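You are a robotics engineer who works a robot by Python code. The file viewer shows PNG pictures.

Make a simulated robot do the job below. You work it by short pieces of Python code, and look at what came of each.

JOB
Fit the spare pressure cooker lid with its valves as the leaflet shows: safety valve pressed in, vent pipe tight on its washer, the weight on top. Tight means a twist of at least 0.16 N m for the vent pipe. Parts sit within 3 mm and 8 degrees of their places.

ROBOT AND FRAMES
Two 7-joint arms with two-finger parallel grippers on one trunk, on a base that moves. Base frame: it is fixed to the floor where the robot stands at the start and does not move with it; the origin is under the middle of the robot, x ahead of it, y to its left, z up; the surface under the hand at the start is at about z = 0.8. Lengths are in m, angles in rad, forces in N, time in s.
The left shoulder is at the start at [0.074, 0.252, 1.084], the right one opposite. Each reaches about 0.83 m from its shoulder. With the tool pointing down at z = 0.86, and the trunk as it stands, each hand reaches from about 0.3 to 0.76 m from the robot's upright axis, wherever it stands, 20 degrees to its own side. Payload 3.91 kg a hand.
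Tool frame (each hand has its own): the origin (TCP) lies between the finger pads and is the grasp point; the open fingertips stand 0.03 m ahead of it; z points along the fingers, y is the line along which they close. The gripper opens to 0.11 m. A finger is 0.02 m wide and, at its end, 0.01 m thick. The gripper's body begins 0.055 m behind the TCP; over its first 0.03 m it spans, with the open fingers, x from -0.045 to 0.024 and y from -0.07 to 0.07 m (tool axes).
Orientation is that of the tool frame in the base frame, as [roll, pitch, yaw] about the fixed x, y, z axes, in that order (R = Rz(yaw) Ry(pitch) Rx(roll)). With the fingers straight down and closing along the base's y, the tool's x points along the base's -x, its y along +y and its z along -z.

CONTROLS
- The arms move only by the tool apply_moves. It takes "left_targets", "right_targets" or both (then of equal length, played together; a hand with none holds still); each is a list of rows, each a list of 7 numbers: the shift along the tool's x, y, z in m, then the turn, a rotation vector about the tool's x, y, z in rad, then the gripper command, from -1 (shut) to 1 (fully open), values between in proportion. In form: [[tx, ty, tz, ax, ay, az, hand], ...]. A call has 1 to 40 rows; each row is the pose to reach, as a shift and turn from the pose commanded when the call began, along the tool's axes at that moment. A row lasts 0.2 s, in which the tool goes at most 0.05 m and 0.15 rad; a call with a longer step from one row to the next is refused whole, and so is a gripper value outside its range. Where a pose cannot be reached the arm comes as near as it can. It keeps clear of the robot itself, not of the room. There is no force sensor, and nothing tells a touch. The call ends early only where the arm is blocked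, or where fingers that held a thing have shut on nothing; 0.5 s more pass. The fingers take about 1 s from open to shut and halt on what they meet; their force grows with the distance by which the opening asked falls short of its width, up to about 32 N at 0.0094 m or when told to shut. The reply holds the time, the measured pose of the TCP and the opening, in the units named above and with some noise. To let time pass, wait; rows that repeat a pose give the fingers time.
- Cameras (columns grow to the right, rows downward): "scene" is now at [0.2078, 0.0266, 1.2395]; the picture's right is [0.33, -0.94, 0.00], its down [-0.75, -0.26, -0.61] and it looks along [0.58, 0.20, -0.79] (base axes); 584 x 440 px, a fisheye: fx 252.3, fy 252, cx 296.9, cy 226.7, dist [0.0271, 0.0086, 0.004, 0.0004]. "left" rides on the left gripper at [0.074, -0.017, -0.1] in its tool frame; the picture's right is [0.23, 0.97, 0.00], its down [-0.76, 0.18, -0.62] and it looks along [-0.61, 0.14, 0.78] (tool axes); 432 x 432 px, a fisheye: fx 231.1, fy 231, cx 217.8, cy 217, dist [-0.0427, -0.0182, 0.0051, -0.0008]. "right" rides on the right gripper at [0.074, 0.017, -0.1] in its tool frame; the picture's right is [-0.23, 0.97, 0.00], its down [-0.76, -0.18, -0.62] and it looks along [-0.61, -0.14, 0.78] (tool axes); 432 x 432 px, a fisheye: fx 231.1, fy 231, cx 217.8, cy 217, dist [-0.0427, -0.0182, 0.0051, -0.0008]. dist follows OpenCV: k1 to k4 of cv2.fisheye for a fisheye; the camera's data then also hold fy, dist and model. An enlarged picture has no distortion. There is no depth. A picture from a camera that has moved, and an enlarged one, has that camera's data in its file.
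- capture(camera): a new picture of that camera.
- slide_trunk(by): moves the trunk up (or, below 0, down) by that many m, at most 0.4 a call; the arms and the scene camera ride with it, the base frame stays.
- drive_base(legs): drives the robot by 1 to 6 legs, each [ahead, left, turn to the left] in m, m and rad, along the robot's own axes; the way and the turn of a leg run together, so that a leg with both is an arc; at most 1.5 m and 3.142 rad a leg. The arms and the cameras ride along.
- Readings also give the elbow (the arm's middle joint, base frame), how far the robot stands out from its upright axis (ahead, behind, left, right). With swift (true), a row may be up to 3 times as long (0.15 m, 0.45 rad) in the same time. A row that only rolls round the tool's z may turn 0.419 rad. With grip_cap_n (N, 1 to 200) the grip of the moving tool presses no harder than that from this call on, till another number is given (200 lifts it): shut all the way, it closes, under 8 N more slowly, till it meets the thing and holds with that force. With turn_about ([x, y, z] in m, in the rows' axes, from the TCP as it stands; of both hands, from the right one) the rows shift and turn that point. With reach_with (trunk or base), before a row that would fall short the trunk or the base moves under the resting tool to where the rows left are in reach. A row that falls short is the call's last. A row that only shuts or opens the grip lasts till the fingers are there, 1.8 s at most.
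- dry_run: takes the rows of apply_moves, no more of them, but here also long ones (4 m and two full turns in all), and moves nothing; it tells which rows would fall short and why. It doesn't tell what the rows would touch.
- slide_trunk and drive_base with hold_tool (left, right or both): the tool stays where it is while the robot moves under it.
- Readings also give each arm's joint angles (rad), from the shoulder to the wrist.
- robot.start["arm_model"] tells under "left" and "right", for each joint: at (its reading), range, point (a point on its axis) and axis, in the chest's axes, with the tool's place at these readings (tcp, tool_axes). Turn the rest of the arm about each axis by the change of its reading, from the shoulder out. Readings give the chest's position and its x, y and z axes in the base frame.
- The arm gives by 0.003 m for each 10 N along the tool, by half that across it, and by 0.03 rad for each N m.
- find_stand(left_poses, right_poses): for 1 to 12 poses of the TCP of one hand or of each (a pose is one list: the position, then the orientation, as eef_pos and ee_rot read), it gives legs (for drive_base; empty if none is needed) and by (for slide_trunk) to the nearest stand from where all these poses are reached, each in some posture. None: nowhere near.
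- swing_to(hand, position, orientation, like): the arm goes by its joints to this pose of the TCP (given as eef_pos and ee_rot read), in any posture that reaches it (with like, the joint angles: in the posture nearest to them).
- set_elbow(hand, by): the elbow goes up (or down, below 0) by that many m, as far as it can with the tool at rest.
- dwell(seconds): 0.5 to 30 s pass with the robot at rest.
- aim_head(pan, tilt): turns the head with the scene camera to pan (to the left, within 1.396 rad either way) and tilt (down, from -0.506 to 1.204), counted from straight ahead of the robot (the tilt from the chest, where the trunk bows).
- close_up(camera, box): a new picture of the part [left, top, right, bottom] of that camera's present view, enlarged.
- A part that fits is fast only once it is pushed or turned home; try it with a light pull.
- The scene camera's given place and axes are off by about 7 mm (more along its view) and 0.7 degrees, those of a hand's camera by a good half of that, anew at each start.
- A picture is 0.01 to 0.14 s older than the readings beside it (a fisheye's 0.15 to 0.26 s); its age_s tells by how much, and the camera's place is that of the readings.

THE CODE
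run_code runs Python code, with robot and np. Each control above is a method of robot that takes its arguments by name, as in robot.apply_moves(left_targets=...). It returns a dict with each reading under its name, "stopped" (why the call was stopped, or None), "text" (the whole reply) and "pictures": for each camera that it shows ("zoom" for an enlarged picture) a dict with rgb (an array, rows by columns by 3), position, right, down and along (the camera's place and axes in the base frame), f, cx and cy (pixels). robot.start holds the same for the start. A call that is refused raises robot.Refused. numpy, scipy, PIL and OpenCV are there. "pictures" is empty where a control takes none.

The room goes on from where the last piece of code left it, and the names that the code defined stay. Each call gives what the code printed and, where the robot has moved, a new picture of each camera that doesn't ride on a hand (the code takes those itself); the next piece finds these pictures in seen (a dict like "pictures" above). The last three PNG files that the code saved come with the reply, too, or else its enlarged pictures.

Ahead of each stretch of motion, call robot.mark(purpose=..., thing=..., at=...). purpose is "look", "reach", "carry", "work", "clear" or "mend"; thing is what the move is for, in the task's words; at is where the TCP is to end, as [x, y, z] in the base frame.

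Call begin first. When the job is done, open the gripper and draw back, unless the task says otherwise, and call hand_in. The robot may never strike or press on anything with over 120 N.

Request:
begin()

```text
The code runs in /workdir/runs/start0.
time: 0.0
left_eef_pos: [0.3561, 0.331, 1.113]
left_ee_rot: [3.141, 0.0, -3.139]
left_opening: 0.1098
left_joint angles: [0.22, 2.012, 0.864, 2.119, -0.941, 1.744, -2.276]
left_elbow: [0.1436, 0.5419, 1.2359]
right_eef_pos: [0.4325, 0.0022, 1.1512]
right_ee_rot: [-3.141, 0.0, -3.141]
right_opening: 0.1102
right_joint angles: [2.438, 0.136, -1.178, 1.503, 1.897, -2.009, 1.504]
right_elbow: [0.3869, -0.2688, 1.2021]
trunk travel left (down, up): [-0.348, 0.167]
robot x, y, heading: [0.0003, -0.0018, -0.001]
stands out: [0.483, 0.307, 0.62, 0.34]
chest position: [0.0558, 0.0009, 1.0949]
chest axes: [[0.8582, 0.0, -0.5134], [0.0, 1.0, 0.0], [0.5134, 0.0, 0.8582]]
head pan, tilt: [0.339, 0.911]
at 0 s; pictures: scene
```

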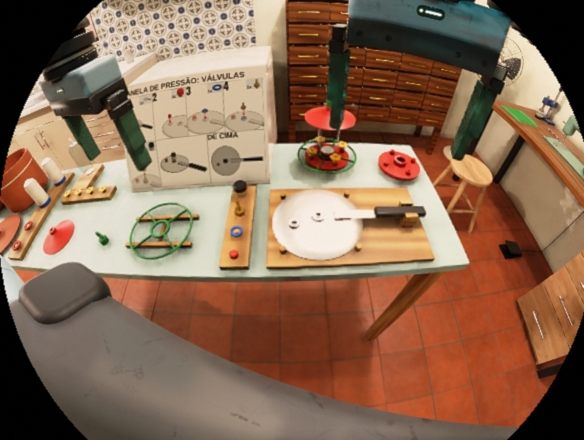

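```python
from PIL import Image
import json
print(robot.start.keys())
print(robot.start['arm_model'])
def save(p,name):
    Image.fromarray(np.asarray(p['rgb']).astype(np.uint8)).save(name)
r=robot.close_up(camera='scene',box=[120,60,280,200]); z1=r['pictures']['zoom']; save(z1,'z1.png')
print({k:v for k,v in z1.items() if k!='rgb'}, z1['rgb'].shape)
r=robot.close_up(camera='scene',box=[195,175,285,275]); z2=r['pictures']['zoom']; save(z2,'z2.png')
r=robot.close_up(camera='scene',box=[260,170,440,280]); z3=r['pictures']['zoom']; save(z3,'z3.png')
print(r['text'])
```

```text
dict_keys(['stopped', 'text', 'time', 'left_eef_pos', 'left_ee_rot', 'left_opening', 'left_joint angles', 'left_elbow', 'right_eef_pos', 'right_ee_rot', 'right_opening', 'right_joint angles', 'right_elbow', 'trunk travel left (down, up)', 'robot x, y, heading', 'stands out', 'chest position', 'chest axes', 'head pan, tilt', 'pictures', 'arm_model'])
{'left': {'at': [0.21956, 2.01324, 0.86464, 2.11883, -0.94073, 1.74289, -2.27661], 'range': [[-1.15192, 2.96706], [-0.40143, 2.56563], [-2.56563, 2.56563], [0.03491, 2.51327], [-2.86234, 2.86234], [-2.00713, 2.00713], [-3.00197, 3.00197]], 'point': [[0.02, 0.182, 0.0], [0.02, 0.252, 0.0], [0.0107, 0.3422, 0.0417], [0.0035, 0.543, 0.1634], [0.054, 0.4874, 0.2336], [0.1504, 0.331, 0.333], [0.1787, 0.331, 0.2858]], 'axis': [[0.0, -1.0, 0.0], [0.976, 0.0, 0.2177], [0.0932, -0.9037, -0.4179], [0.8703, 0.2779, -0.4068], [-0.4614, 0.7488, -0.4757], [0.652, 0.6499, 0.3905], [-0.5137, -0.0002, 0.858]], 'slides': [False, False, False, False, False, False, False], 'tcp': [0.248, 0.331, 0.17], 'tool_axes': [[-0.858, -0.0016, -0.5137], [-0.0015, 1.0, -0.0007], [0.5137, 0.0002, -0.858]]}, 'right': {'at': [2.43788, 0.13561, -1.1774, 1.50186, 1.89735, -2.00922, 1.50517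], 'range': [[-1.15192, 2.96706], [-0.40143, 2.56563], [-2.56563, 2.56563], [0.03491, 2.51327], [-2.86234, 2.86234], [-2.00713, 2.00713], [-3.00197, 3.00197]], 'point': [[0.02, -0.182, 0.0], [0.02, -0.252, 0.0], [0.084, -0.2655, 0.0754], [0.227, -0.2696, 0.2617], [0.2302, -0.1867, 0.3224], [0.1954, 0.0021, 0.4048], [0.2236, 0.0021, 0.3576]], 'axis': [[0.0, -1.0, 0.0], [0.7625, 0.0, -0.647], [0.6411, -0.1352, 0.7555], [-0.7378, -0.3798, 0.5581], [-0.1668, 0.9037, 0.3945], [0.8562, -0.0657, 0.5124], [0.5135, -0.0005, -0.8581]], 'slides': [False, False, False, False, False, False, False], 'tcp': [0.293, 0.002, 0.2418], 'tool_axes': [[-0.8581, 0.0001, -0.5135], [0.0003, 1.0, -0.0004], [0.5135, -0.0005, -0.8581]]}}
{'position': array([0.2078, 0.0266, 1.2395]), 'right': array([ 0.3323, -0.9432,  0.    ]), 'down': array([-0.7457, -0.2627, -0.6123]), 'along': array([ 0.5775,  0.2034, -0.7906]), 'f': 638.4, 'cx': 626.8, 'cy': 621.5, 'age_s': 0.19} (584, 584, 3)
2.93 times; it has an f, cx and cy of its own
at 0 s; pictures: z1.png, z2.png, z3.png
```

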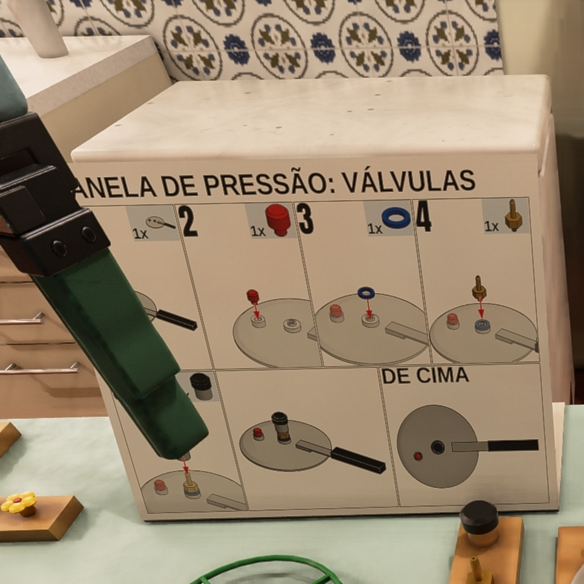

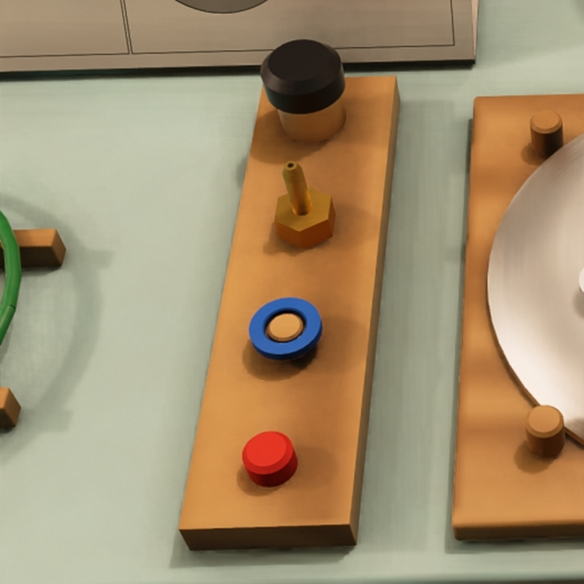

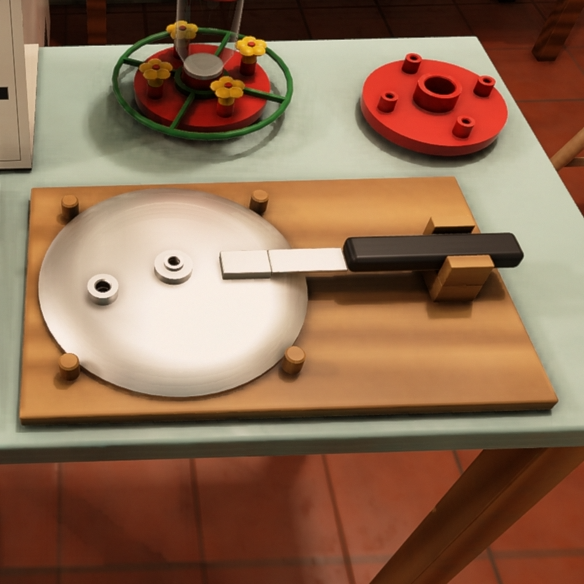

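```python
r=robot.close_up(camera='scene',box=[150,80,215,140]); save(r['pictures']['zoom'],'z1.png')
r=robot.close_up(camera='scene',box=[205,75,270,135]); save(r['pictures']['zoom'],'z2.png')
r=robot.close_up(camera='scene',box=[130,130,210,195]); save(r['pictures']['zoom'],'z3.png')
```

```text
at 0 s; pictures: z1.png, z2.png, z3.png
```

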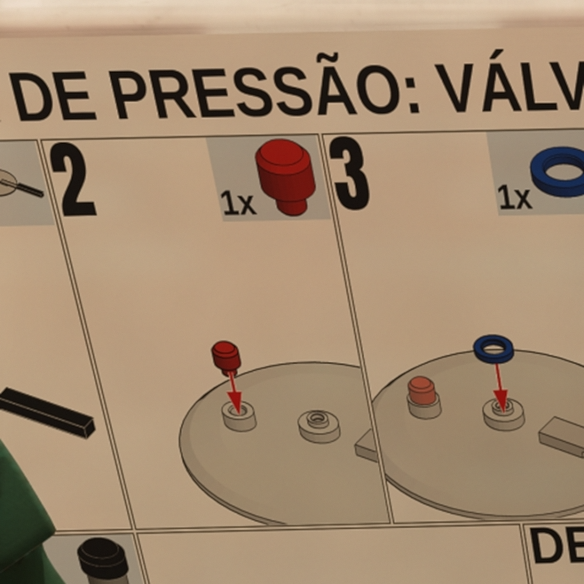

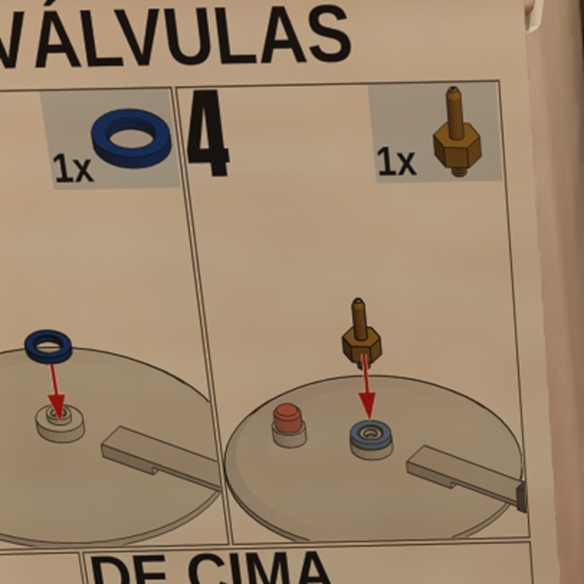

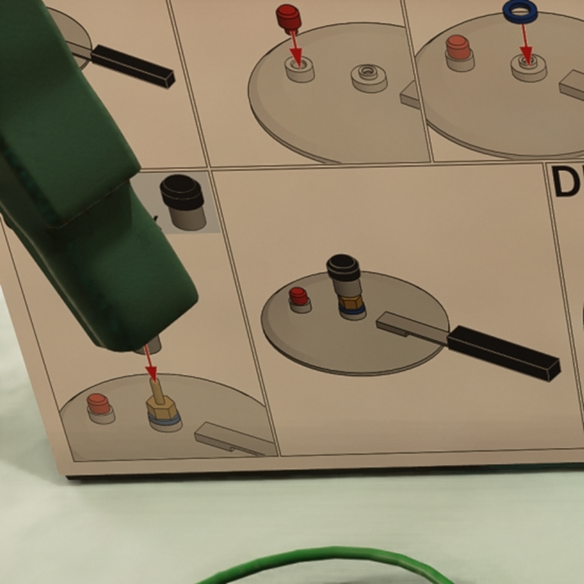

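```python
r=robot.close_up(camera='scene',box=[280,195,335,245]); zl=r['pictures']['zoom']; save(zl,'z1.png')
r=robot.capture(camera='left'); pl=r['pictures']['left']; save(pl,'z2.png')
r=robot.capture(camera='right'); pr=r['pictures']['right']; save(pr,'z3.png')
for p in (zl,pl,pr): print({k:v for k,v in p.items() if k!='rgb'})
```

```text
{'position': array([0.2078, 0.0266, 1.2395]), 'right': array([ 0.3323, -0.9432,  0.    ]), 'down': array([-0.7457, -0.2627, -0.6123]), 'along': array([ 0.5775,  0.2034, -0.7906]), 'f': 2178.6, 'cx': 198.4, 'cy': 350.8, 'age_s': 0.19}
{'position': array([0.2826, 0.3154, 1.2118]), 'right': array([-2.287e-01,  9.735e-01,  5.000e-04]), 'down': array([0.7615, 0.1786, 0.623 ]), 'along': array([ 0.6065,  0.1429, -0.7822]), 'f': 231.1, 'cx': 217.8, 'cy': 217.0, 'fy': 231.0, 'dist': array([-0.0427, -0.0182,  0.0051, -0.0008]), 'model': 'fisheye', 'age_s': 0.186}
{'position': array([0.3583, 0.0191, 1.2526]), 'right': array([ 0.2274,  0.9738, -0.001 ]), 'down': array([ 0.7616, -0.1771,  0.6234]), 'along': array([ 0.6068, -0.1425, -0.7819]), 'f': 231.1, 'cx': 217.8, 'cy': 217.0, 'fy': 231.0, 'dist': array([-0.0427, -0.0182,  0.0051, -0.0008]), 'model': 'fisheye', 'age_s': 0.194}
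at 0 s; pictures: z1.png, z2.png, z3.png
```

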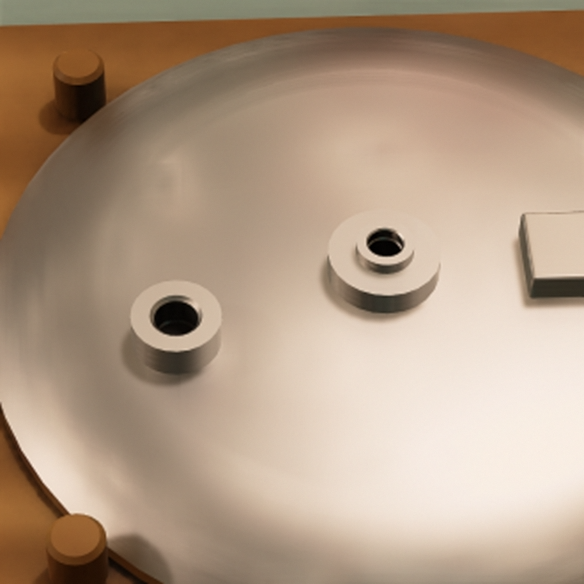

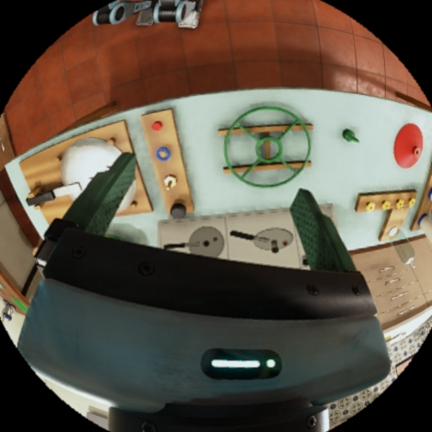

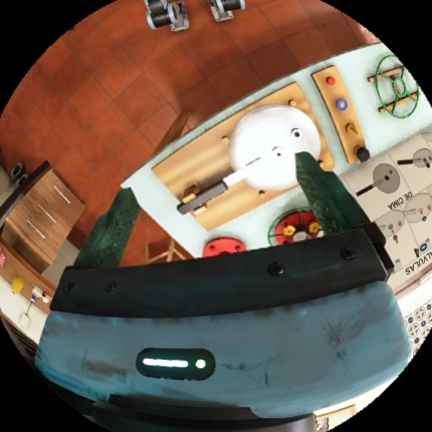

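```python
import cv2
from scipy.spatial.transform import Rotation as Rot
from scipy.optimize import least_squares
def axes(p):
    M=np.array([p['right'],p['down'],p['along']],float)
    U,S,Vt=np.linalg.svd(M); return U@Vt
def proj(p,X):
    X=np.atleast_2d(np.array(X,float)); c=(X-np.array(p['position']))@axes(p).T
    if p.get('model')=='fisheye':
        r=np.hypot(c[:,0],c[:,1]); th=np.arctan2(r,c[:,2]); k=p['dist']
        td=th*(1+k[0]*th**2+k[1]*th**4+k[2]*th**6+k[3]*th**8)
        uv=np.stack([p['f']*td*c[:,0]/r+p['cx'],p['fy']*td*c[:,1]/r+p['cy']],1)
    else:
        uv=np.stack([p['f']*c[:,0]/c[:,2]+p['cx'],p.get('fy',p['f'])*c[:,1]/c[:,2]+p['cy']],1)
    return uv if len(uv)>1 else uv[0]
def ray(p,u,v):
    x=(u-p['cx'])/p['f']; y=(v-p['cy'])/p.get('fy',p['f'])
    if p.get('model')=='fisheye':
        td=np.hypot(x,y); th=td; k=p['dist']
        for _ in range(30): th=td/(1+k[0]*th**2+k[1]*th**4+k[2]*th**6+k[3]*th**8)
        d=np.array([np.sin(th)*x/td,np.sin(th)*y/td,np.cos(th)])
    else: d=np.array([x,y,1.])
    d=axes(p).T@d; return np.array(p['position'],float),d/np.linalg.norm(d)
def atz(p,u,v,z):
    o,d=ray(p,u,v); return o+d*(z-o[2])/d[2]
def tri(obs):
    A=np.zeros((3,3));b=np.zeros(3);R=[ray(*o) for o in obs]
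    for o,d in R:
        P=np.eye(3)-np.outer(d,d);A+=P;b+=P@o
    X=np.linalg.solve(A,b)
    return X,[round(float(np.linalg.norm(np.cross(X-o,d))),4) for o,d in R]
def zoom(cam,X,half,name=None,full=None):
    if full is None: full=robot.capture(camera=cam)['pictures'][cam]
    u,v=proj(full,X); H,W=full['rgb'].shape[:2]
    box=[int(round(max(0,u-half))),int(round(max(0,v-half))),int(round(min(W,u+half))),int(round(min(H,v+half)))]
    z=robot.close_up(camera=cam,box=box)['pictures']['zoom']
    if name: save(z,name)
    return z
np.set_printoptions(precision=4,suppress=True,linewidth=160)
ps=robot.start['pictures']['scene']
for n,a,b,c in [('red',(233,254),(157,126),(331,81)),('blue',(236,231),(163,153),(341,104)),('wt',(240,185),(178,212),(363,155))]:
    print(n,tri([(ps,*a),(pl,*b),(pr,*c)]))
zs_t=z2
zl_t=robot.close_up(camera='left',box=[110,108,230,228])['pictures']['zoom']; save(zl_t,'z1.png')
zr_t=robot.close_up(camera='right',box=[295,65,395,170])['pictures']['zoom']; save(zr_t,'z2.png')
zr_l=robot.close_up(camera='right',box=[250,110,322,182])['pictures']['zoom']; save(zr_l,'z3.png')
zs_l=zl
```

```text
red (array([0.4125, 0.2348, 0.8136]), [0.0018, 0.0008, 0.0018])
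blue (array([0.4638, 0.2534, 0.8165]), [0.0012, 0.0006, 0.0012])
wt (array([0.5806, 0.3017, 0.8345]), [0.0023, 0.0009, 0.0019])
at 0 s; pictures: z1.png, z2.png, z3.png
```

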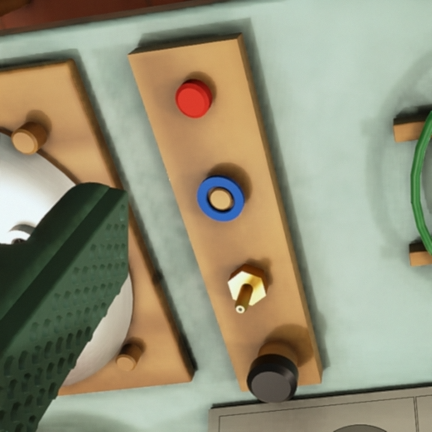

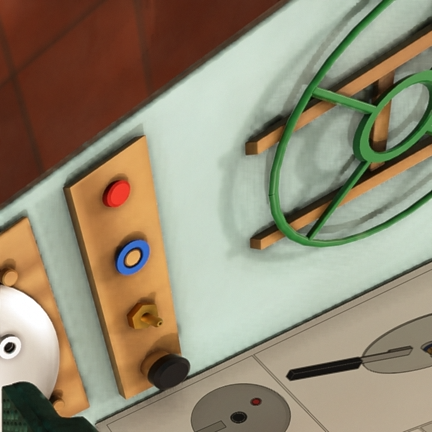

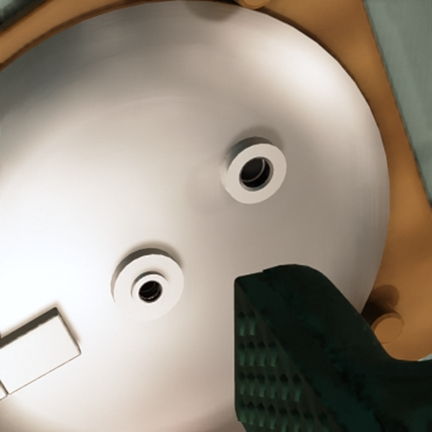

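```python
zs_a=robot.close_up(camera='scene',box=[213,220,257,264])['pictures']['zoom']; save(zs_a,'z1.png')
zs_b=robot.close_up(camera='scene',box=[218,176,262,220])['pictures']['zoom']; save(zs_b,'z2.png')
zl_a=zoom('left',[0.438,0.244,0.81],25,None,pl)
zl_b=zoom('left',[0.55,0.29,0.82],30,None,pl)
zr_a=zoom('right',[0.438,0.244,0.81],25,None,pr)
zr_b=zoom('right',[0.55,0.29,0.82],25,None,pr)
Image.fromarray(np.vstack([np.hstack([zl_a['rgb'],zl_b['rgb']]),np.hstack([zr_a['rgb'],zr_b['rgb']])]).astype(np.uint8)).save('z3.png')
```

```text
at 0 s; pictures: z1.png, z2.png, z3.png
```

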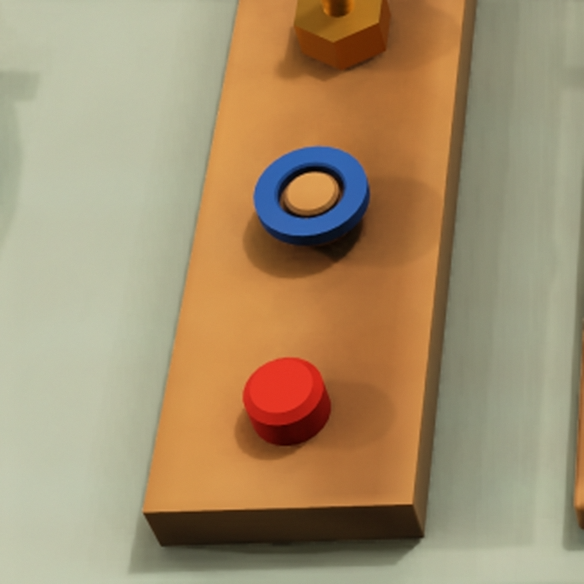

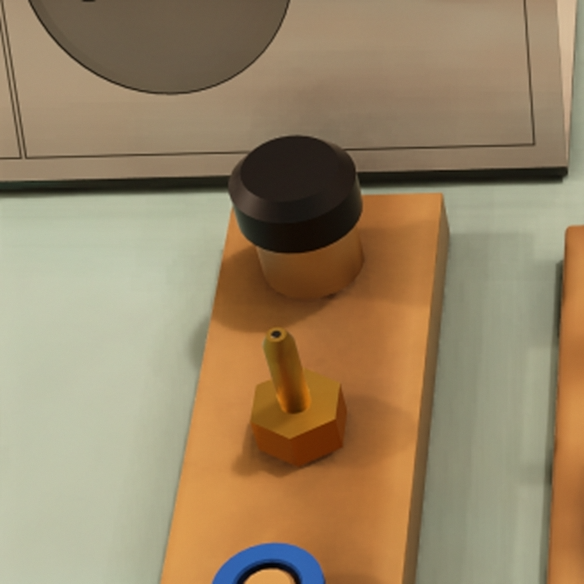

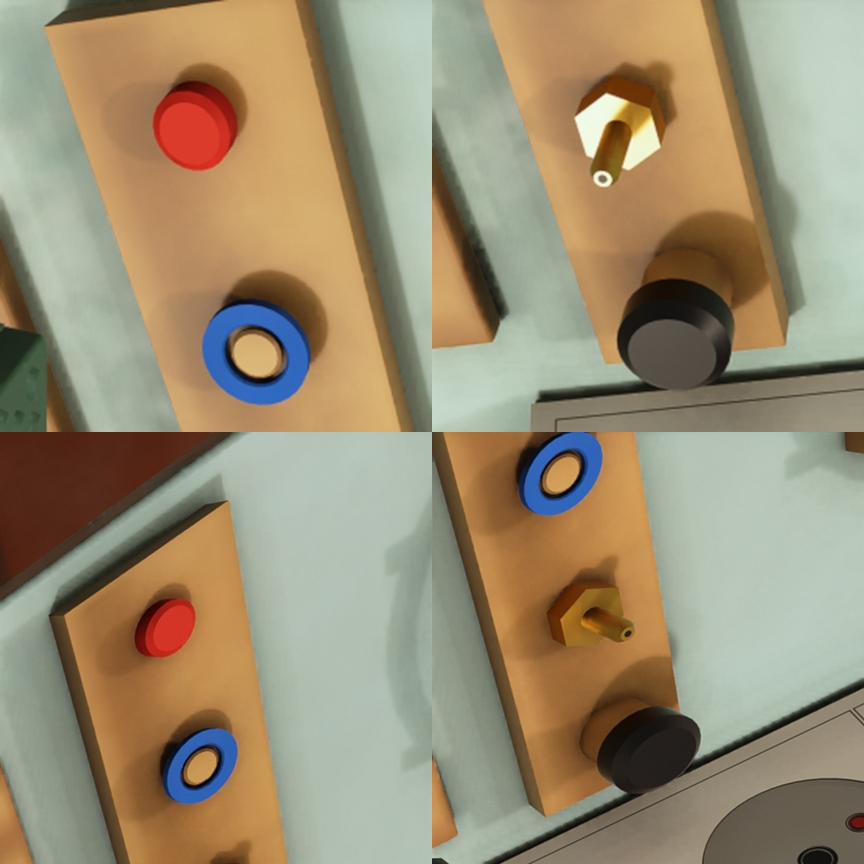

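```python
O={
'red':[(zs_a,284,385),(zl_a,190,132.5),(zr_a,171,629-432)],
'blue':[(zs_a,311,191.5),(zl_a,255.5,355),(zr_a,201.5,767.5-432)],
'tip':[(zs_b,276,333.5),(zl_b,602.5-432,179),(zr_b,627-432,633.5-432)],
'wt':[(zs_b,294,168),(zl_b,672-432,353),(zr_b,659-432,755-432)],
'c1':[(zs_a,144,513),(zr_a,228,501-432)],
'c2':[(zs_a,414,505),(zl_a,46,26),(zr_a,63,615-432)],
'c2b':[(zs_a,423,536),(zr_a,50,614-432)],
'c3':[(zs_b,443,194),(zl_b,606-432,364),(zr_b,545-432,815-432)],
'sv':[(zs_l,176,315),(zr_l,256,173.5)],
'vb':[(zs_l,385,242.5),(zr_l,150,291)],
}
for k,o in O.items(): print(k,*tri(o), tri(o[-2:]))
```

```text
red [0.4132 0.2344 0.8167] [0.0018, 0.0005, 0.0018] (array([0.4132, 0.2347, 0.8195]), [0.0005, 0.0005])
blue [0.4654 0.2546 0.817 ] [0.0026, 0.001, 0.0024] (array([0.4653, 0.2545, 0.8206]), [0.0008, 0.0008])
tip [0.5225 0.2763 0.8424] [0.0029, 0.0012, 0.0023] (array([0.5224, 0.2759, 0.8456]), [0.0008, 0.0008])
wt [0.58   0.3021 0.8406] [0.0028, 0.0013, 0.0021] (array([0.5793, 0.3017, 0.844 ]), [0.0005, 0.0005])
c1 [0.3796 0.2569 0.8001] [0.0021, 0.0021] (array([0.3796, 0.2569, 0.8001]), [0.0021, 0.0021])
c2 [0.4003 0.1973 0.805 ] [0.0016, 0.0005, 0.0015] (array([0.4003, 0.1978, 0.8076]), [0.0003, 0.0003])
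c2b [0.4008 0.1991 0.7869] [0.0016, 0.0016] (array([0.4008, 0.1991, 0.7869]), [0.0016, 0.0016])
c3 [0.6182 0.2803 0.8049] [0.0034, 0.0015, 0.0024] (array([0.6178, 0.2798, 0.8085]), [0.0007, 0.0007])
sv [0.5235 0.1439 0.8193] [0.0002, 0.0002] (array([0.5235, 0.1439, 0.8193]), [0.0002, 0.0002])
vb [0.5624 0.1011 0.8202] [0.0004, 0.0004] (array([0.5624, 0.1011, 0.8202]), [0.0004, 0.0004])
at 0 s; pictures: none, as the robot has not moved
```

```python
for i in range(4):
    r=robot.capture(camera='left'); p=r['pictures']['left']; print(r.keys() if i==0 else '', p['position'],p['right'],p['along'])
print(r['text'])
print(robot.start['left_eef_pos'],robot.start['left_ee_rot'])
za=robot.close_up(camera='left',box=[60,135,160,235])['pictures']['zoom']
zb=robot.close_up(camera='left',box=[265,175,365,275])['pictures']['zoom']
Image.fromarray(np.hstack([za['rgb'],zb['rgb']]).astype(np.uint8)).save('z1.png')
r=robot.dry_run(left_targets=[[0,0,0.01,0,0,0,1]]); print(r)
for z in (zs_a,zs_b,zl_a,zl_b,zr_a,zr_b,zs_l,zr_l): print(z['f'])
```

```text
dict_keys(['stopped', 'text', 'taken', 'pictures']) [0.2826 0.3154 1.2118] [-0.2287  0.9735  0.0005] [ 0.6065  0.1429 -0.7822]
 [0.2826 0.3154 1.2118] [-0.2287  0.9735  0.0005] [ 0.6065  0.1429 -0.7822]
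 [0.2826 0.3154 1.2118] [-0.2287  0.9735  0.0005] [ 0.6065  0.1429 -0.7822]
 [0.2826 0.3154 1.2118] [-0.2287  0.9735  0.0005] [ 0.6065  0.1429 -0.7822]
taken
[0.3561, 0.331, 1.113] [3.141, 0.0, -3.139]
{'stopped': None, 'text': 'every row is in reach', 'every row is in reach': '', 'pictures': {}}
2178.6
2178.6
1566.3
1552.9
866.4
964.4
2178.6
1072.8
at 0 s; pictures: scene, z1.png
```

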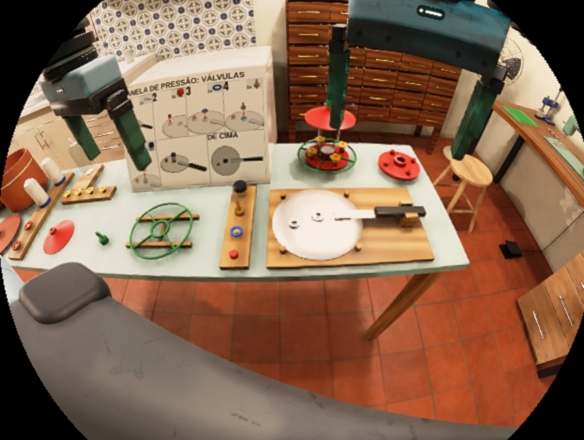

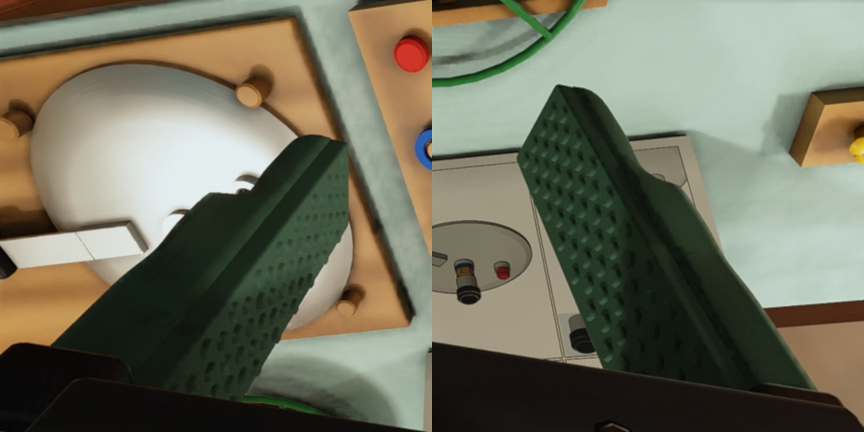

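```python
def pose(r,h='left'):
    return np.array(r[h+'_eef_pos'],float),Rot.from_euler('xyz',r[h+'_ee_rot']).as_matrix()
P0,R0=pose(robot.start)
print('cam in tool',R0.T@(pl['position']-P0), axes(pl)@R0)
for sx in (0.01,-0.01):
    print(proj(za,P0+R0@[sx,-0.055,0.03]),proj(zb,P0+R0@[sx,0.055,0.03]))
def aty(p,u,v,P,R,y):
    o,d=ray(p,u,v); o=R.T@(o-P); d=R.T@d; return o+d*(y-o[1])/d[1]
print(aty(za,348,144,P0,R0,-0.055),aty(za,349,216,P0,R0,-0.055),aty(zb,558-432,85,P0,R0,0.055),aty(zb,517-432,157,P0,R0,0.055))
def dia(p,a,b,z): return np.linalg.norm(atz(p,*a,z)-atz(p,*b,z))
print('red',dia(zs_a,(243,397),(328,397),0.815))
print('blue',dia(zs_a,(254,192),(369,192),0.817),dia(zs_a,(279,191),(343,191),0.817),dia(zs_a,(284,191),(339,191),0.817))
print('wt',dia(zs_b,(229,182),(358,182),0.838),dia(zs_b,(259,258),(363,258),0.805))
hexp=[(252,418),(293,435),(337,417),(338,381)]
for h in hexp: print(atz(zs_b,*h,0.817))
print('sv',dia(zs_l,(130,315),(221,315),0.819),dia(zs_l,(150,315),(202,315),0.819),dia(zs_l,(154,315),(199,315),0.819))
print('vb',dia(zs_l,(328,253),(440,253),0.817),dia(zs_l,(356,243),(414,243),0.82),dia(zs_l,(366,243),(405,243),0.82))
def height(p,u,v,X):
    o,d=ray(p,u,v); t=np.dot(np.array(X[:2])-o[:2],d[:2])/np.dot(d[:2],d[:2]); return (o+t*d)[2]
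X=atz(zs_b,293,435,0.817); print('hex h',0.817-height(zs_b,302,466,X))
X=atz(zs_a,284,426,0.815); print('red h',0.815-height(zs_a,288,445,X))
X=atz(zs_a,308,236,0.817); print('blue h',0.817-height(zs_a,310,246,X))
X=atz(zs_a,414,505,0.805); print('tray h',0.805-height(zs_a,423,536,X))
X=atz(zs_l,176,350,0.819); print('sv h',0.819-height(zs_l,176,373,X))
X=atz(zs_l,385,296,0.817); print('vb h',0.817-height(zs_l,384,312,X))
X=atz(zs_l,385,265,0.820); print('spig h',0.82-height(zs_l,384,273,X))
X=atz(zs_b,290,222,0.837); print('wt h',0.837-height(zs_b,298,253,X))
```

```text
cam in tool [ 0.0735 -0.0154 -0.0988] [[ 0.2262  0.9741  0.0001]
 [-0.762   0.177  -0.6229]
 [-0.6068  0.1408  0.7823]]
[339.0584 147.3436] [115.5131  85.5363]
[340.3544 232.8484] [ 74.2286 163.2845]
[ 0.0082 -0.055   0.036 ] [-0.0092 -0.055   0.0364] [0.0123 0.055  0.0265] [-0.0061  0.055   0.0272]
red 0.019277984887301383
blue 0.027825144651927182 0.015490729599642428 0.013312345878847137
wt 0.034593325656300696 0.02927167548816763
[0.5101 0.2825 0.817 ]
[0.5084 0.2698 0.817 ]
[0.5177 0.262  0.817 ]
[0.529  0.2674 0.817 ]
sv 0.02250198431495009 0.01285827687944975 0.011127355102645049
vb 0.028461971214168175 0.014688674255428085 0.009876867272731493
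hex h 0.012362501779618063
red h 0.007876614287278705
blue h 0.0039560331787116265
tray h 0.014537255009920869
sv h 0.009293479989879394
vb h 0.00636007023545615
spig h 0.003143756035890788
wt h 0.011400372754739707
at 0 s; pictures: none, as the robot has not moved
```

```python
zbx=robot.close_up(camera='scene',box=[120,35,290,205])['pictures']['zoom']; save(zbx,'z1.png')
print(atz(zs_b,567,174,0.792),atz(zs_b,0,183,0.792))
print(atz(zl_b,531-432,404,0.795),atz(zl_b,863-432,375,0.795))
zbr=robot.close_up(camera='right',box=[300,120,432,270])['pictures']['zoom']; save(zbr,'z2.png')
```

```text
[0.646  0.2548 0.792 ] [0.5861 0.4131 0.792 ]
[0.6518 0.2547 0.795 ] [0.6127 0.3648 0.795 ]
at 0 s; pictures: z1.png, z2.png
```

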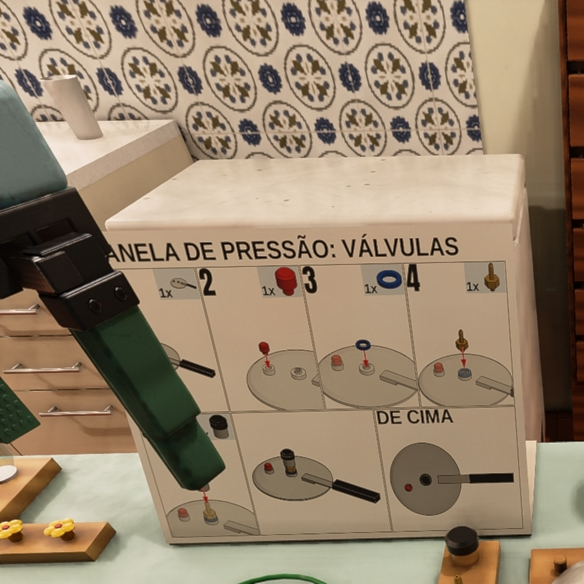

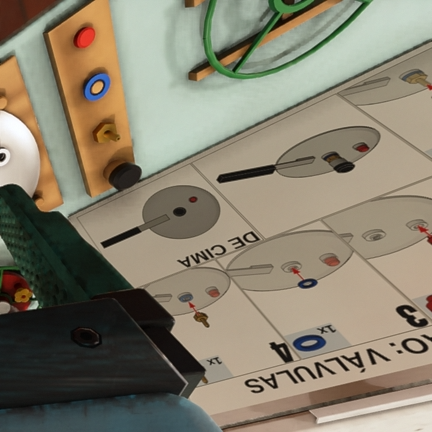

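```python
a=np.radians(21); fw=np.array([np.cos(a),np.sin(a),0]); lf=np.array([-np.sin(a),np.cos(a),0])
for o in ([(zbx,452,246),(zbr,252,411)],[(zbx,394,277),(zbr,300,346)],[(zbx,425,479),(zbr,180,212)]):
    X,e=tri(o); print(X,e,(X-[0.58,0.302,0])@fw)
print((np.array([0.648,0.2548,0])-[0.58,0.302,0])@fw)
def Rdown(yaw): return Rot.from_euler('z',yaw).as_matrix()@np.diag([-1.,1,-1])
def rel(Pc,Rc,P,R,g): return list(Rc.T@(np.array(P)-Pc))+list(Rot.from_matrix(Rc.T@R).as_rotvec())+[g]
for P in ([0.413,0.2345,0.84],[0.5235,0.144,0.85],[0.5624,0.101,0.85],[0.58,0.302,0.85]):
    for yaw in (-90,-45,0,21,60,90):
        r=robot.dry_run(left_targets=[rel(P0,R0,P,Rdown(np.radians(yaw)),0)]); print(P,yaw,r['text'])
```

```text
[0.9878 0.5086 0.9675] [0.0118, 0.0118] 0.4547504591637377
[0.7735 0.4533 0.9987] [0.0023, 0.0023] 0.23487969519573723
[0.6593 0.3956 0.8296] [0.0025, 0.0025] 0.10760947814732784
0.04656850178327161
[0.413, 0.2345, 0.84] -90 left hand would fall short: row 1 (row 1: joint 7 at its end (1 is at the shoulder); short by 0.102 m and 0.559 rad; another posture of the arm reaches the last pose; with reach_with the robot looks for a place from which the rows are in reach)
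[0.413, 0.2345, 0.84] -45 every row is in reach
[0.413, 0.2345, 0.84] 0 every row is in reach
[0.413, 0.2345, 0.84] 21 every row is in reach
[0.413, 0.2345, 0.84] 60 every row is in reach
[0.413, 0.2345, 0.84] 90 every row is in reach
[0.5235, 0.144, 0.85] -90 left hand would fall short: row 1 (row 1: joint 7 at its end (1 is at the shoulder); short by 0.125 m and 0.559 rad; another posture of the arm reaches the last pose; with reach_with the robot looks for a place from which the rows are in reach)
[0.5235, 0.144, 0.85] -45 every row is in reach
[0.5235, 0.144, 0.85] 0 every row is in reach
[0.5235, 0.144, 0.85] 21 every row is in reach
[0.5235, 0.144, 0.85] 60 every row is in reach
[0.5235, 0.144, 0.85] 90 every row is in reach
[0.5624, 0.101, 0.85] -90 left hand would fall short: row 1 (row 1: joint 1, 7 at its end (1 is at the shoulder); short by 0.135 m and 0.541 rad; another posture of the arm reaches the last pose; with reach_with the robot looks for a place from which the rows are in reach)
[0.5624, 0.101, 0.85] -45 left hand would fall short: row 1 (row 1: joint 2 at its end (1 is at the shoulder); short by 0.074 m and 0.14 rad; another posture of the arm reaches the last pose; with reach_with the robot looks for a place from which the rows are in reach)
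[0.5624, 0.101, 0.85] 0 left hand would fall short: row 1 (row 1: joint 2 at its end (1 is at the shoulder); short by 0.074 m and 0.0 rad; another posture of the arm reaches the last pose; with reach_with the robot looks for a place from which the rows are in reach)
[0.5624, 0.101, 0.85] 21 left hand would fall short: row 1 (row 1: joint 2 at its end (1 is at the shoulder); short by 0.074 m and 0.052 rad; another posture of the arm reaches the last pose; with reach_with the robot looks for a place from which the rows are in reach)
[0.5624, 0.101, 0.85] 60 left hand would fall short: row 1 (row 1: joint 2 at its end (1 is at the shoulder); short by 0.073 m and 0.192 rad; another posture of the arm reaches the last pose; with reach_with the robot looks for a place from which the rows are in reach)
[0.5624, 0.101, 0.85] 90 left hand would fall short: row 1 (row 1: joint 2 at its end (1 is at the shoulder); short by 0.074 m and 0.279 rad; another posture of the arm reaches the last pose; with reach_with the robot looks for a place from which the rows are in reach)
[0.58, 0.302, 0.85] -90 left hand would fall short: row 1 (row 1: joint 7 at its end (1 is at the shoulder); short by 0.184 m and 0.838 rad; another posture of the arm reaches the last pose; with reach_with the robot looks for a place from which the rows are in reach)
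[0.58, 0.302, 0.85] -45 left hand would fall short: row 1 (row 1: joint 7 at its end (1 is at the shoulder); short by 0.068 m and 0.14 rad; another posture of the arm reaches the last pose; with reach_with the robot looks for a place from which the rows are in reach)
[0.58, 0.302, 0.85] 0 every row is in reach
[0.58, 0.302, 0.85] 21 every row is in reach
[0.58, 0.302, 0.85] 60 every row is in reach
[0.58, 0.302, 0.85] 90 every row is in reach
at 0 s; pictures: scene
```

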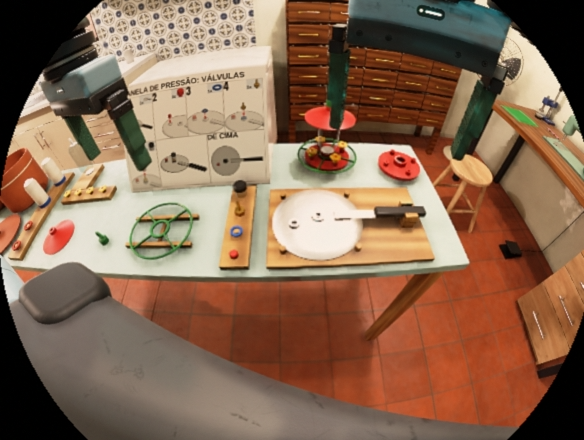

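```python
AM=robot.start['arm_model']
def fk(q,rd,h='left',pts=False):
    m=AM[h]; R=np.eye(3); t=np.zeros(3); PP=[]
    for i in range(7):
        p=np.array(m['point'][i]); PP.append(R@p+t)
        Ri=Rot.from_rotvec(np.array(m['axis'][i])/np.linalg.norm(m['axis'][i])*(q[i]-m['at'][i])).as_matrix()
        t=R@(p-Ri@p)+t; R=R@Ri
    C=np.array(rd['chest axes']).T; c=np.array(rd['chest position'])
    P=c+C@(R@np.array(m['tcp'])+t); RR=C@R@np.array(m['tool_axes']).T
    if pts: return [c+C@p for p in PP]
    return P,RR
s=robot.start
print(fk(s['left_joint angles'],s)); print(np.array(fk(s['left_joint angles'],s,pts=True)))
rng=np.array(AM['left']['range'])
def ik(P,R,ez,q0,rd=s):
    def f(q):
        p,r=fk(q,rd); e=fk(q,rd,pts=True)[3]
        return np.r_[p-P,0.3*Rot.from_matrix(r@R.T).as_rotvec(),0.1*(e[2]-ez)]
    o=least_squares(f,np.clip(q0,rng[:,0]+1e-3,rng[:,1]-1e-3),bounds=(rng[:,0],rng[:,1])); return o.x,np.abs(o.fun[:6]).max()
for P in ([0.413,0.2345,0.92],[0.413,0.2345,0.84],[0.5235,0.144,0.85],[0.5624,0.101,0.85],[0.5624,0.101,0.91],[0.58,0.302,0.86]):
    for ez in (1.25,1.2,1.15,1.1,1.05,1.0):
        q,e=ik(np.array(P),Rdown(0.0),ez,s['left_joint angles']); print(P,ez,q.round(2),round(e,4),fk(q,s,pts=True)[3].round(3))
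```

```text
(array([0.3557, 0.3323, 1.1133]), array([[-1.0001, -0.0028, -0.0003],
       [-0.0028,  1.    ,  0.0002],
       [ 0.0003,  0.0002, -1.0001]]))
[[0.073  0.1829 1.0846]
 [0.073  0.2529 1.0846]
 [0.0863 0.3432 1.1251]
 [0.1425 0.5441 1.233 ]
 [0.2219 0.4886 1.2674]
 [0.3558 0.3323 1.3033]
 [0.3558 0.3323 1.2483]]
[0.413, 0.2345, 0.92] 1.25 [-0.24  2.38  0.7   2.21 -1.24  1.07 -2.02] 0.0 [0.268 0.468 1.25 ]
[0.413, 0.2345, 0.92] 1.2 [-0.43  2.26  0.95  2.21 -1.35  1.25 -1.97] 0.0 [0.273 0.494 1.2  ]
[0.413, 0.2345, 0.92] 1.15 [-0.68  2.18  1.24  2.21 -1.43  1.43 -1.93] 0.0 [0.277 0.509 1.15 ]
[0.413, 0.2345, 0.92] 1.1 [-0.96  2.16  1.57  2.21 -1.5   1.6  -1.91] 0.0 [0.281 0.514 1.1  ]
[0.413, 0.2345, 0.92] 1.05 [-1.15  2.17  1.8   2.21 -1.55  1.71 -1.91] 0.0 [0.284 0.511 1.066]
[0.413, 0.2345, 0.92] 1.0 [-1.15  2.17  1.8   2.21 -1.55  1.71 -1.91] 0.0001 [0.284 0.511 1.066]
[0.413, 0.2345, 0.84] 1.25 [-0.33  2.56  0.48  2.2  -1.36  0.75 -1.94] 0.0 [0.308 0.424 1.25 ]
[0.413, 0.2345, 0.84] 1.2 [-0.48  2.39  0.7   2.2  -1.49  0.98 -1.9 ] 0.0 [0.302 0.467 1.2  ]
[0.413, 0.2345, 0.84] 1.15 [-0.67  2.26  0.95  2.2  -1.58  1.17 -1.89] 0.0 [0.295 0.494 1.15 ]
[0.413, 0.2345, 0.84] 1.1 [-0.92  2.19  1.25  2.2  -1.65  1.35 -1.9 ] 0.0 [0.288 0.508 1.1  ]
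[0.413, 0.2345, 0.84] 1.05 [-1.15  2.16  1.53  2.2  -1.71  1.49 -1.92] 0.0 [0.282 0.512 1.058]
[0.413, 0.2345, 0.84] 1.0 [-1.15  2.16  1.53  2.2  -1.71  1.49 -1.92] 0.0001 [0.282 0.512 1.058]
[0.5235, 0.144, 0.85] 1.25 [-0.93  2.57  1.31  1.73 -1.52  1.34 -2.  ] 0.0042 [0.367 0.41  1.107]
[0.5235, 0.144, 0.85] 1.2 [-0.95  2.57  1.33  1.73 -1.53  1.36 -2.  ] 0.0033 [0.368 0.41  1.101]
[0.5235, 0.144, 0.85] 1.15 [-0.98  2.57  1.37  1.72 -1.55  1.39 -2.  ] 0.0022 [0.368 0.41  1.094]
[0.5235, 0.144, 0.85] 1.1 [-1.02  2.57  1.43  1.72 -1.58  1.43 -2.  ] 0.001 [0.368 0.409 1.083]
[0.5235, 0.144, 0.85] 1.05 [-1.15  2.56  1.6   1.71 -1.68  1.55 -2.01] 0.0 [0.366 0.409 1.05 ]
[0.5235, 0.144, 0.85] 1.0 [-1.15  2.56  1.6   1.71 -1.68  1.55 -2.01] 0.0 [0.366 0.409 1.05 ]
[0.5624, 0.101, 0.85] 1.25 [-1.09  2.57  1.53  1.68 -1.64  1.42 -2.04] 0.0342 [0.368 0.409 1.065]
[0.5624, 0.101, 0.85] 1.2 [-1.1   2.57  1.54  1.68 -1.64  1.42 -2.04] 0.0342 [0.368 0.409 1.063]
[0.5624, 0.101, 0.85] 1.15 [-1.11  2.57  1.55  1.68 -1.65  1.43 -2.04] 0.0341 [0.367 0.409 1.061]
[0.5624, 0.101, 0.85] 1.1 [-1.12  2.57  1.56  1.68 -1.66  1.44 -2.04] 0.0341 [0.367 0.409 1.059]
[0.5624, 0.101, 0.85] 1.05 [-1.13  2.57  1.57  1.68 -1.66  1.44 -2.04] 0.0341 [0.367 0.409 1.057]
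[0.5624, 0.101, 0.85] 1.0 [-1.14  2.57  1.58  1.68 -1.67  1.45 -2.04] 0.0341 [0.367 0.409 1.054]
[0.5624, 0.101, 0.91] 1.25 [-0.97  2.57  1.54  1.68 -1.53  1.48 -2.04] 0.0336 [0.368 0.409 1.101]
[0.5624, 0.101, 0.91] 1.2 [-0.98  2.57  1.55  1.68 -1.54  1.49 -2.04] 0.0335 [0.368 0.409 1.098]
[0.5624, 0.101, 0.91] 1.15 [-0.99  2.57  1.56  1.68 -1.54  1.49 -2.04] 0.0335 [0.368 0.409 1.096]
[0.5624, 0.101, 0.91] 1.1 [-1.    2.57  1.57  1.68 -1.55  1.5  -2.04] 0.0335 [0.368 0.409 1.094]
[0.5624, 0.101, 0.91] 1.05 [-1.01  2.57  1.58  1.68 -1.56  1.51 -2.04] 0.0335 [0.368 0.409 1.092]
[0.5624, 0.101, 0.91] 1.0 [-1.02  2.57  1.59  1.68 -1.56  1.51 -2.04] 0.0335 [0.368 0.409 1.089]
[0.58, 0.302, 0.86] 1.25 [-0.53  2.57  0.61  1.5  -1.02  1.   -2.59] 0.0004 [0.338 0.42  1.202]
[0.58, 0.302, 0.86] 1.2 [-0.54  2.56  0.62  1.49 -1.03  1.01 -2.59] 0.0 [0.338 0.421 1.2  ]
[0.58, 0.302, 0.86] 1.15 [-0.72  2.42  0.97  1.49 -1.29  1.21 -2.49] 0.0 [0.331 0.455 1.15 ]
[0.58, 0.302, 0.86] 1.1 [-0.94  2.35  1.33  1.49 -1.49  1.4  -2.46] 0.0 [0.326 0.47  1.1  ]
[0.58, 0.302, 0.86] 1.05 [-1.15  2.33  1.65  1.49 -1.65  1.56 -2.46] 0.0 [0.323 0.473 1.057]
[0.58, 0.302, 0.86] 1.0 [-1.15  2.33  1.65  1.49 -1.65  1.56 -2.46] 0.0001 [0.323 0.473 1.057]
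at 0 s; pictures: none, as the robot has not moved
```

```python
for n,uv in dict(leg=(370,338),cab=(538,375),cab2=(520,340),stool=(472,232),blk=(510,250)).items(): print(n,atz(ps,*uv,0))
print('cab top',atz(ps,517,298,0.5))
print('edge',atz(ps,467,263,0.792),atz(ps,240,276,0.792))
print('feeder',atz(ps,327,157,0.815), tri([(ps,327,150),(pr,298,235)]))
sd=dict(s); sd['chest position']=np.array(s['chest position'])+[0,-0.15,0]
for P in ([0.413,0.2345,0.92],[0.413,0.2345,0.84],[0.5235,0.144,0.85],[0.5624,0.101,0.85],[0.5624,0.101,0.91],[0.58,0.302,0.86]):
    for ez in (1.2,1.15,1.1):
        q,e=ik(np.array(P),Rdown(0.0),ez,s['left_joint angles'],sd); print(P,ez,q.round(2),round(e,4),fk(q,sd,pts=True)[3].round(3))
r=robot.find_stand(left_poses=[[0.413,0.2345,0.84,np.pi,0,np.pi],[0.5624,0.101,0.85,np.pi,0,np.pi],[0.58,0.302,0.86,np.pi,0,np.pi]]); print(r['text'])
```

```text
leg [ 0.5758 -0.2271  0.    ]
cab [ 0.5499 -1.3371  0.    ]
cab2 [ 0.7496 -1.1882  0.    ]
stool [ 1.4845 -0.853   0.    ]
blk [ 1.4277 -1.1969  0.    ]
cab top [ 0.7015 -0.7005  0.5   ]
edge [ 0.5653 -0.2667  0.792 ] [0.3794 0.2074 0.792 ]
feeder [0.7797 0.1385 0.815 ] (array([0.8021, 0.1404, 0.822 ]), [0.0045, 0.0045])
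[0.413, 0.2345, 0.92] 1.2 [ 0.03  2.    0.39  2.12 -1.33  1.25 -2.44] 0.0 [0.169 0.401 1.2  ]
[0.413, 0.2345, 0.92] 1.15 [-0.23  1.85  0.74  2.12 -1.42  1.43 -2.41] 0.0 [0.167 0.417 1.15 ]
[0.413, 0.2345, 0.92] 1.1 [-0.83  1.78  1.43  2.12 -1.51  1.6  -2.39] 0.0 [0.169 0.423 1.1  ]
[0.413, 0.2345, 0.84] 1.2 [-0.15  2.09  0.28  2.11 -1.44  0.97 -2.39] 0.0 [0.205 0.387 1.2  ]
[0.413, 0.2345, 0.84] 1.15 [-0.32  1.93  0.56  2.11 -1.54  1.17 -2.37] 0.0 [0.189 0.409 1.15 ]
[0.413, 0.2345, 0.84] 1.1 [-0.75  1.81  1.07  2.11 -1.63  1.35 -2.38] 0.0 [0.177 0.42  1.1  ]
[0.5235, 0.144, 0.85] 1.2 [-0.49  2.44  0.65  1.76 -1.21  0.99 -2.38] 0.0 [0.314 0.304 1.2  ]
[0.5235, 0.144, 0.85] 1.15 [-0.69  2.31  0.96  1.76 -1.4   1.19 -2.32] 0.0 [0.306 0.333 1.15 ]
[0.5235, 0.144, 0.85] 1.1 [-0.93  2.23  1.3   1.76 -1.54  1.37 -2.3 ] 0.0 [0.3   0.348 1.1  ]
[0.5624, 0.101, 0.85] 1.2 [-0.6   2.57  0.76  1.59 -1.17  1.04 -2.39] 0.0001 [0.346 0.267 1.186]
[0.5624, 0.101, 0.85] 1.15 [-0.73  2.48  0.99  1.59 -1.33  1.18 -2.33] 0.0 [0.343 0.288 1.15 ]
[0.5624, 0.101, 0.85] 1.1 [-0.94  2.4   1.31  1.59 -1.51  1.37 -2.3 ] 0.0 [0.339 0.305 1.1  ]
[0.5624, 0.101, 0.91] 1.2 [-0.54  2.51  0.88  1.6  -1.16  1.2  -2.39] 0.0 [0.332 0.28  1.2  ]
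[0.5624, 0.101, 0.91] 1.15 [-0.74  2.42  1.2   1.6  -1.36  1.39 -2.33] 0.0 [0.333 0.302 1.15 ]
[0.5624, 0.101, 0.91] 1.1 [-0.97  2.38  1.52  1.6  -1.52  1.57 -2.3 ] 0.0 [0.335 0.31  1.1  ]
[0.58, 0.302, 0.86] 1.2 [-0.49  2.41  0.43  1.3  -0.89  1.03 -3.  ] 0.0001 [0.306 0.317 1.192]
[0.58, 0.302, 0.86] 1.15 [-0.65  2.26  0.8   1.3  -1.19  1.2  -2.89] 0.0 [0.291 0.347 1.15 ]
[0.58, 0.302, 0.86] 1.1 [-0.92  2.16  1.27  1.3  -1.45  1.4  -2.84] 0.0 [0.282 0.363 1.1  ]
legs: []
by: 0.0
at 0 s; pictures: scene
```

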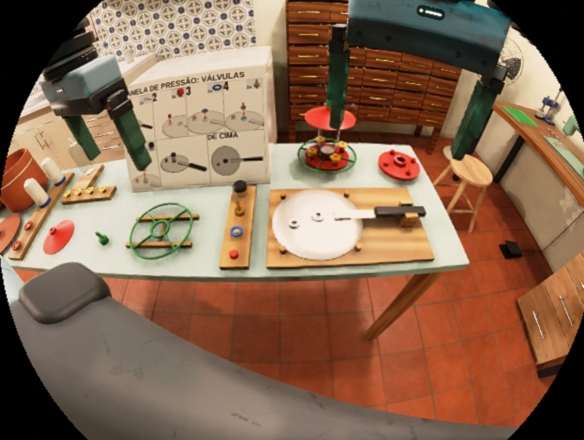

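```python
qB=np.array([2.18,0.98,-1.57,2.21,-1.5,1.6,-1.91])
for P in ([0.413,0.2345,0.94],[0.413,0.2345,0.84],[0.5235,0.144,0.85],[0.5624,0.101,0.85],[0.5624,0.101,0.91],[0.58,0.302,0.86]):
    for ez in (1.15,1.1,1.05,1.0):
        q,e=ik(np.array(P),Rdown(0.0),ez,qB); print(P,ez,q.round(2),round(e,4),fk(q,s,pts=True)[3].round(3))
qg,e=ik(np.array([0.413,0.2345,0.94]),Rdown(0.0),1.08,qB)
q0=np.array(s['left_joint angles'])
for t in np.linspace(0,1,11):
    q=q0+(qg-q0)*t; p,R=fk(q,s); print(round(t,1),p,R[:,2],fk(q,s,pts=True)[3])
```

```text
[0.413, 0.2345, 0.94] 1.15 [ 2.46  0.97 -1.82  2.2  -1.39  1.49 -1.94] 0.0 [0.276 0.51  1.15 ]
[0.413, 0.2345, 0.94] 1.1 [ 2.17  0.98 -1.49  2.2  -1.46  1.66 -1.91] 0.0 [0.283 0.513 1.1  ]
[0.413, 0.2345, 0.94] 1.05 [ 1.9   0.94 -1.17  2.2  -1.54  1.83 -1.9 ] 0.0 [0.289 0.506 1.05 ]
[0.413, 0.2345, 0.94] 1.0 [ 1.67  0.86 -0.89  2.2  -1.61  2.01 -1.9 ] 0.0 [0.294 0.489 1.001]
[0.413, 0.2345, 0.84] 1.15 [ 2.47  0.88 -2.19  2.2  -1.58  1.17 -1.89] 0.0 [0.295 0.494 1.15 ]
[0.413, 0.2345, 0.84] 1.1 [ 2.23  0.95 -1.89  2.2  -1.65  1.35 -1.9 ] 0.0 [0.288 0.508 1.1  ]
[0.413, 0.2345, 0.84] 1.05 [ 1.94  0.98 -1.56  2.2  -1.72  1.52 -1.92] 0.0 [0.28  0.513 1.05 ]
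[0.413, 0.2345, 0.84] 1.0 [ 1.66  0.95 -1.23  2.2  -1.8   1.69 -1.95] 0.0 [0.272 0.508 1.   ]
[0.5235, 0.144, 0.85] 1.15 [ 2.37  0.5  -2.06  1.71 -1.38  1.19 -2.03] 0.0 [0.371 0.389 1.15 ]
[0.5235, 0.144, 0.85] 1.1 [ 2.19  0.56 -1.8   1.71 -1.53  1.37 -2.  ] 0.0 [0.37  0.405 1.1  ]
[0.5235, 0.144, 0.85] 1.05 [ 1.99  0.58 -1.54  1.71 -1.68  1.55 -2.01] 0.0 [0.366 0.409 1.05 ]
[0.5235, 0.144, 0.85] 1.0 [ 1.79  0.55 -1.28  1.71 -1.82  1.73 -2.04] 0.0 [0.36  0.403 1.   ]
[0.5624, 0.101, 0.85] 1.15 [ 2.36  0.32 -2.08  1.48 -1.27  1.18 -2.11] 0.0 [0.391 0.333 1.15 ]
[0.5624, 0.101, 0.85] 1.1 [ 2.18  0.39 -1.81  1.48 -1.48  1.37 -2.07] 0.0 [0.392 0.351 1.1  ]
[0.5624, 0.101, 0.85] 1.05 [ 2.    0.4  -1.54  1.48 -1.67  1.55 -2.07] 0.0 [0.389 0.356 1.05 ]
[0.5624, 0.101, 0.85] 1.0 [ 1.81  0.38 -1.27  1.48 -1.87  1.73 -2.11] 0.0 [0.382 0.348 1.   ]
[0.5624, 0.101, 0.91] 1.15 [ 2.34  0.38 -1.87  1.48 -1.33  1.38 -2.09] 0.0 [0.386 0.349 1.15 ]
[0.5624, 0.101, 0.91] 1.1 [ 2.16  0.41 -1.6   1.48 -1.52  1.57 -2.07] 0.0 [0.39  0.357 1.1  ]
[0.5624, 0.101, 0.91] 1.05 [ 1.98  0.39 -1.33  1.48 -1.71  1.75 -2.07] 0.0 [0.39  0.352 1.05 ]
[0.5624, 0.101, 0.91] 1.0 [ 1.8   0.32 -1.06  1.48 -1.92  1.94 -2.12] 0.0 [0.386 0.334 1.   ]
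[0.58, 0.302, 0.86] 1.15 [ 2.42  0.72 -2.17  1.49 -1.29  1.21 -2.49] 0.0 [0.331 0.455 1.15 ]
[0.58, 0.302, 0.86] 1.1 [ 2.2   0.8  -1.81  1.49 -1.49  1.4  -2.46] 0.0 [0.326 0.47  1.1  ]
[0.58, 0.302, 0.86] 1.05 [ 1.96  0.81 -1.44  1.49 -1.68  1.58 -2.46] 0.0 [0.323 0.472 1.05 ]
[0.58, 0.302, 0.86] 1.0 [ 1.73  0.75 -1.08  1.49 -1.87  1.76 -2.5 ] 0.0 [0.32  0.461 1.   ]
0.0 [0.3557 0.3323 1.1133] [-0.0003  0.0002 -1.0001] [0.1425 0.5441 1.233 ]
0.1 [0.3519 0.3694 1.0976] [ 0.0179 -0.0402 -0.9991] [0.1139 0.561  1.2072]
0.2 [0.3488 0.3944 1.0748] [ 0.0275 -0.0956 -0.9951] [0.096  0.5739 1.1745]
0.3 [0.3495 0.405  1.0474] [ 0.0287 -0.1572 -0.9872] [0.0904 0.5822 1.1387]
0.4 [0.3552 0.4012 1.0192] [ 0.0208 -0.2147 -0.9765] [0.0974 0.5856 1.1036]
0.5 [0.3652 0.3842 0.9936] [ 0.0042 -0.2573 -0.9664] [0.116  0.5841 1.0732]
0.6 [0.3775 0.3571 0.9731] [-0.0179 -0.2753 -0.9613] [0.1442 0.5776 1.051 ]
0.7 [0.3897 0.3238 0.9585] [-0.0387 -0.2612 -0.9646] [0.1789 0.5666 1.0397]
0.8 [0.3997 0.2891 0.9491] [-0.0489 -0.2103 -0.9765] [0.2165 0.5514 1.0407]
0.9 [0.4071 0.2578 0.9433] [-0.0385 -0.1222 -0.9918] [0.2532 0.5327 1.0544]
1.0 [0.413  0.2345 0.94  ] [ 0.      0.     -1.0001] [0.2851 0.511  1.08  ]
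at 0 s; pictures: none, as the robot has not moved
```

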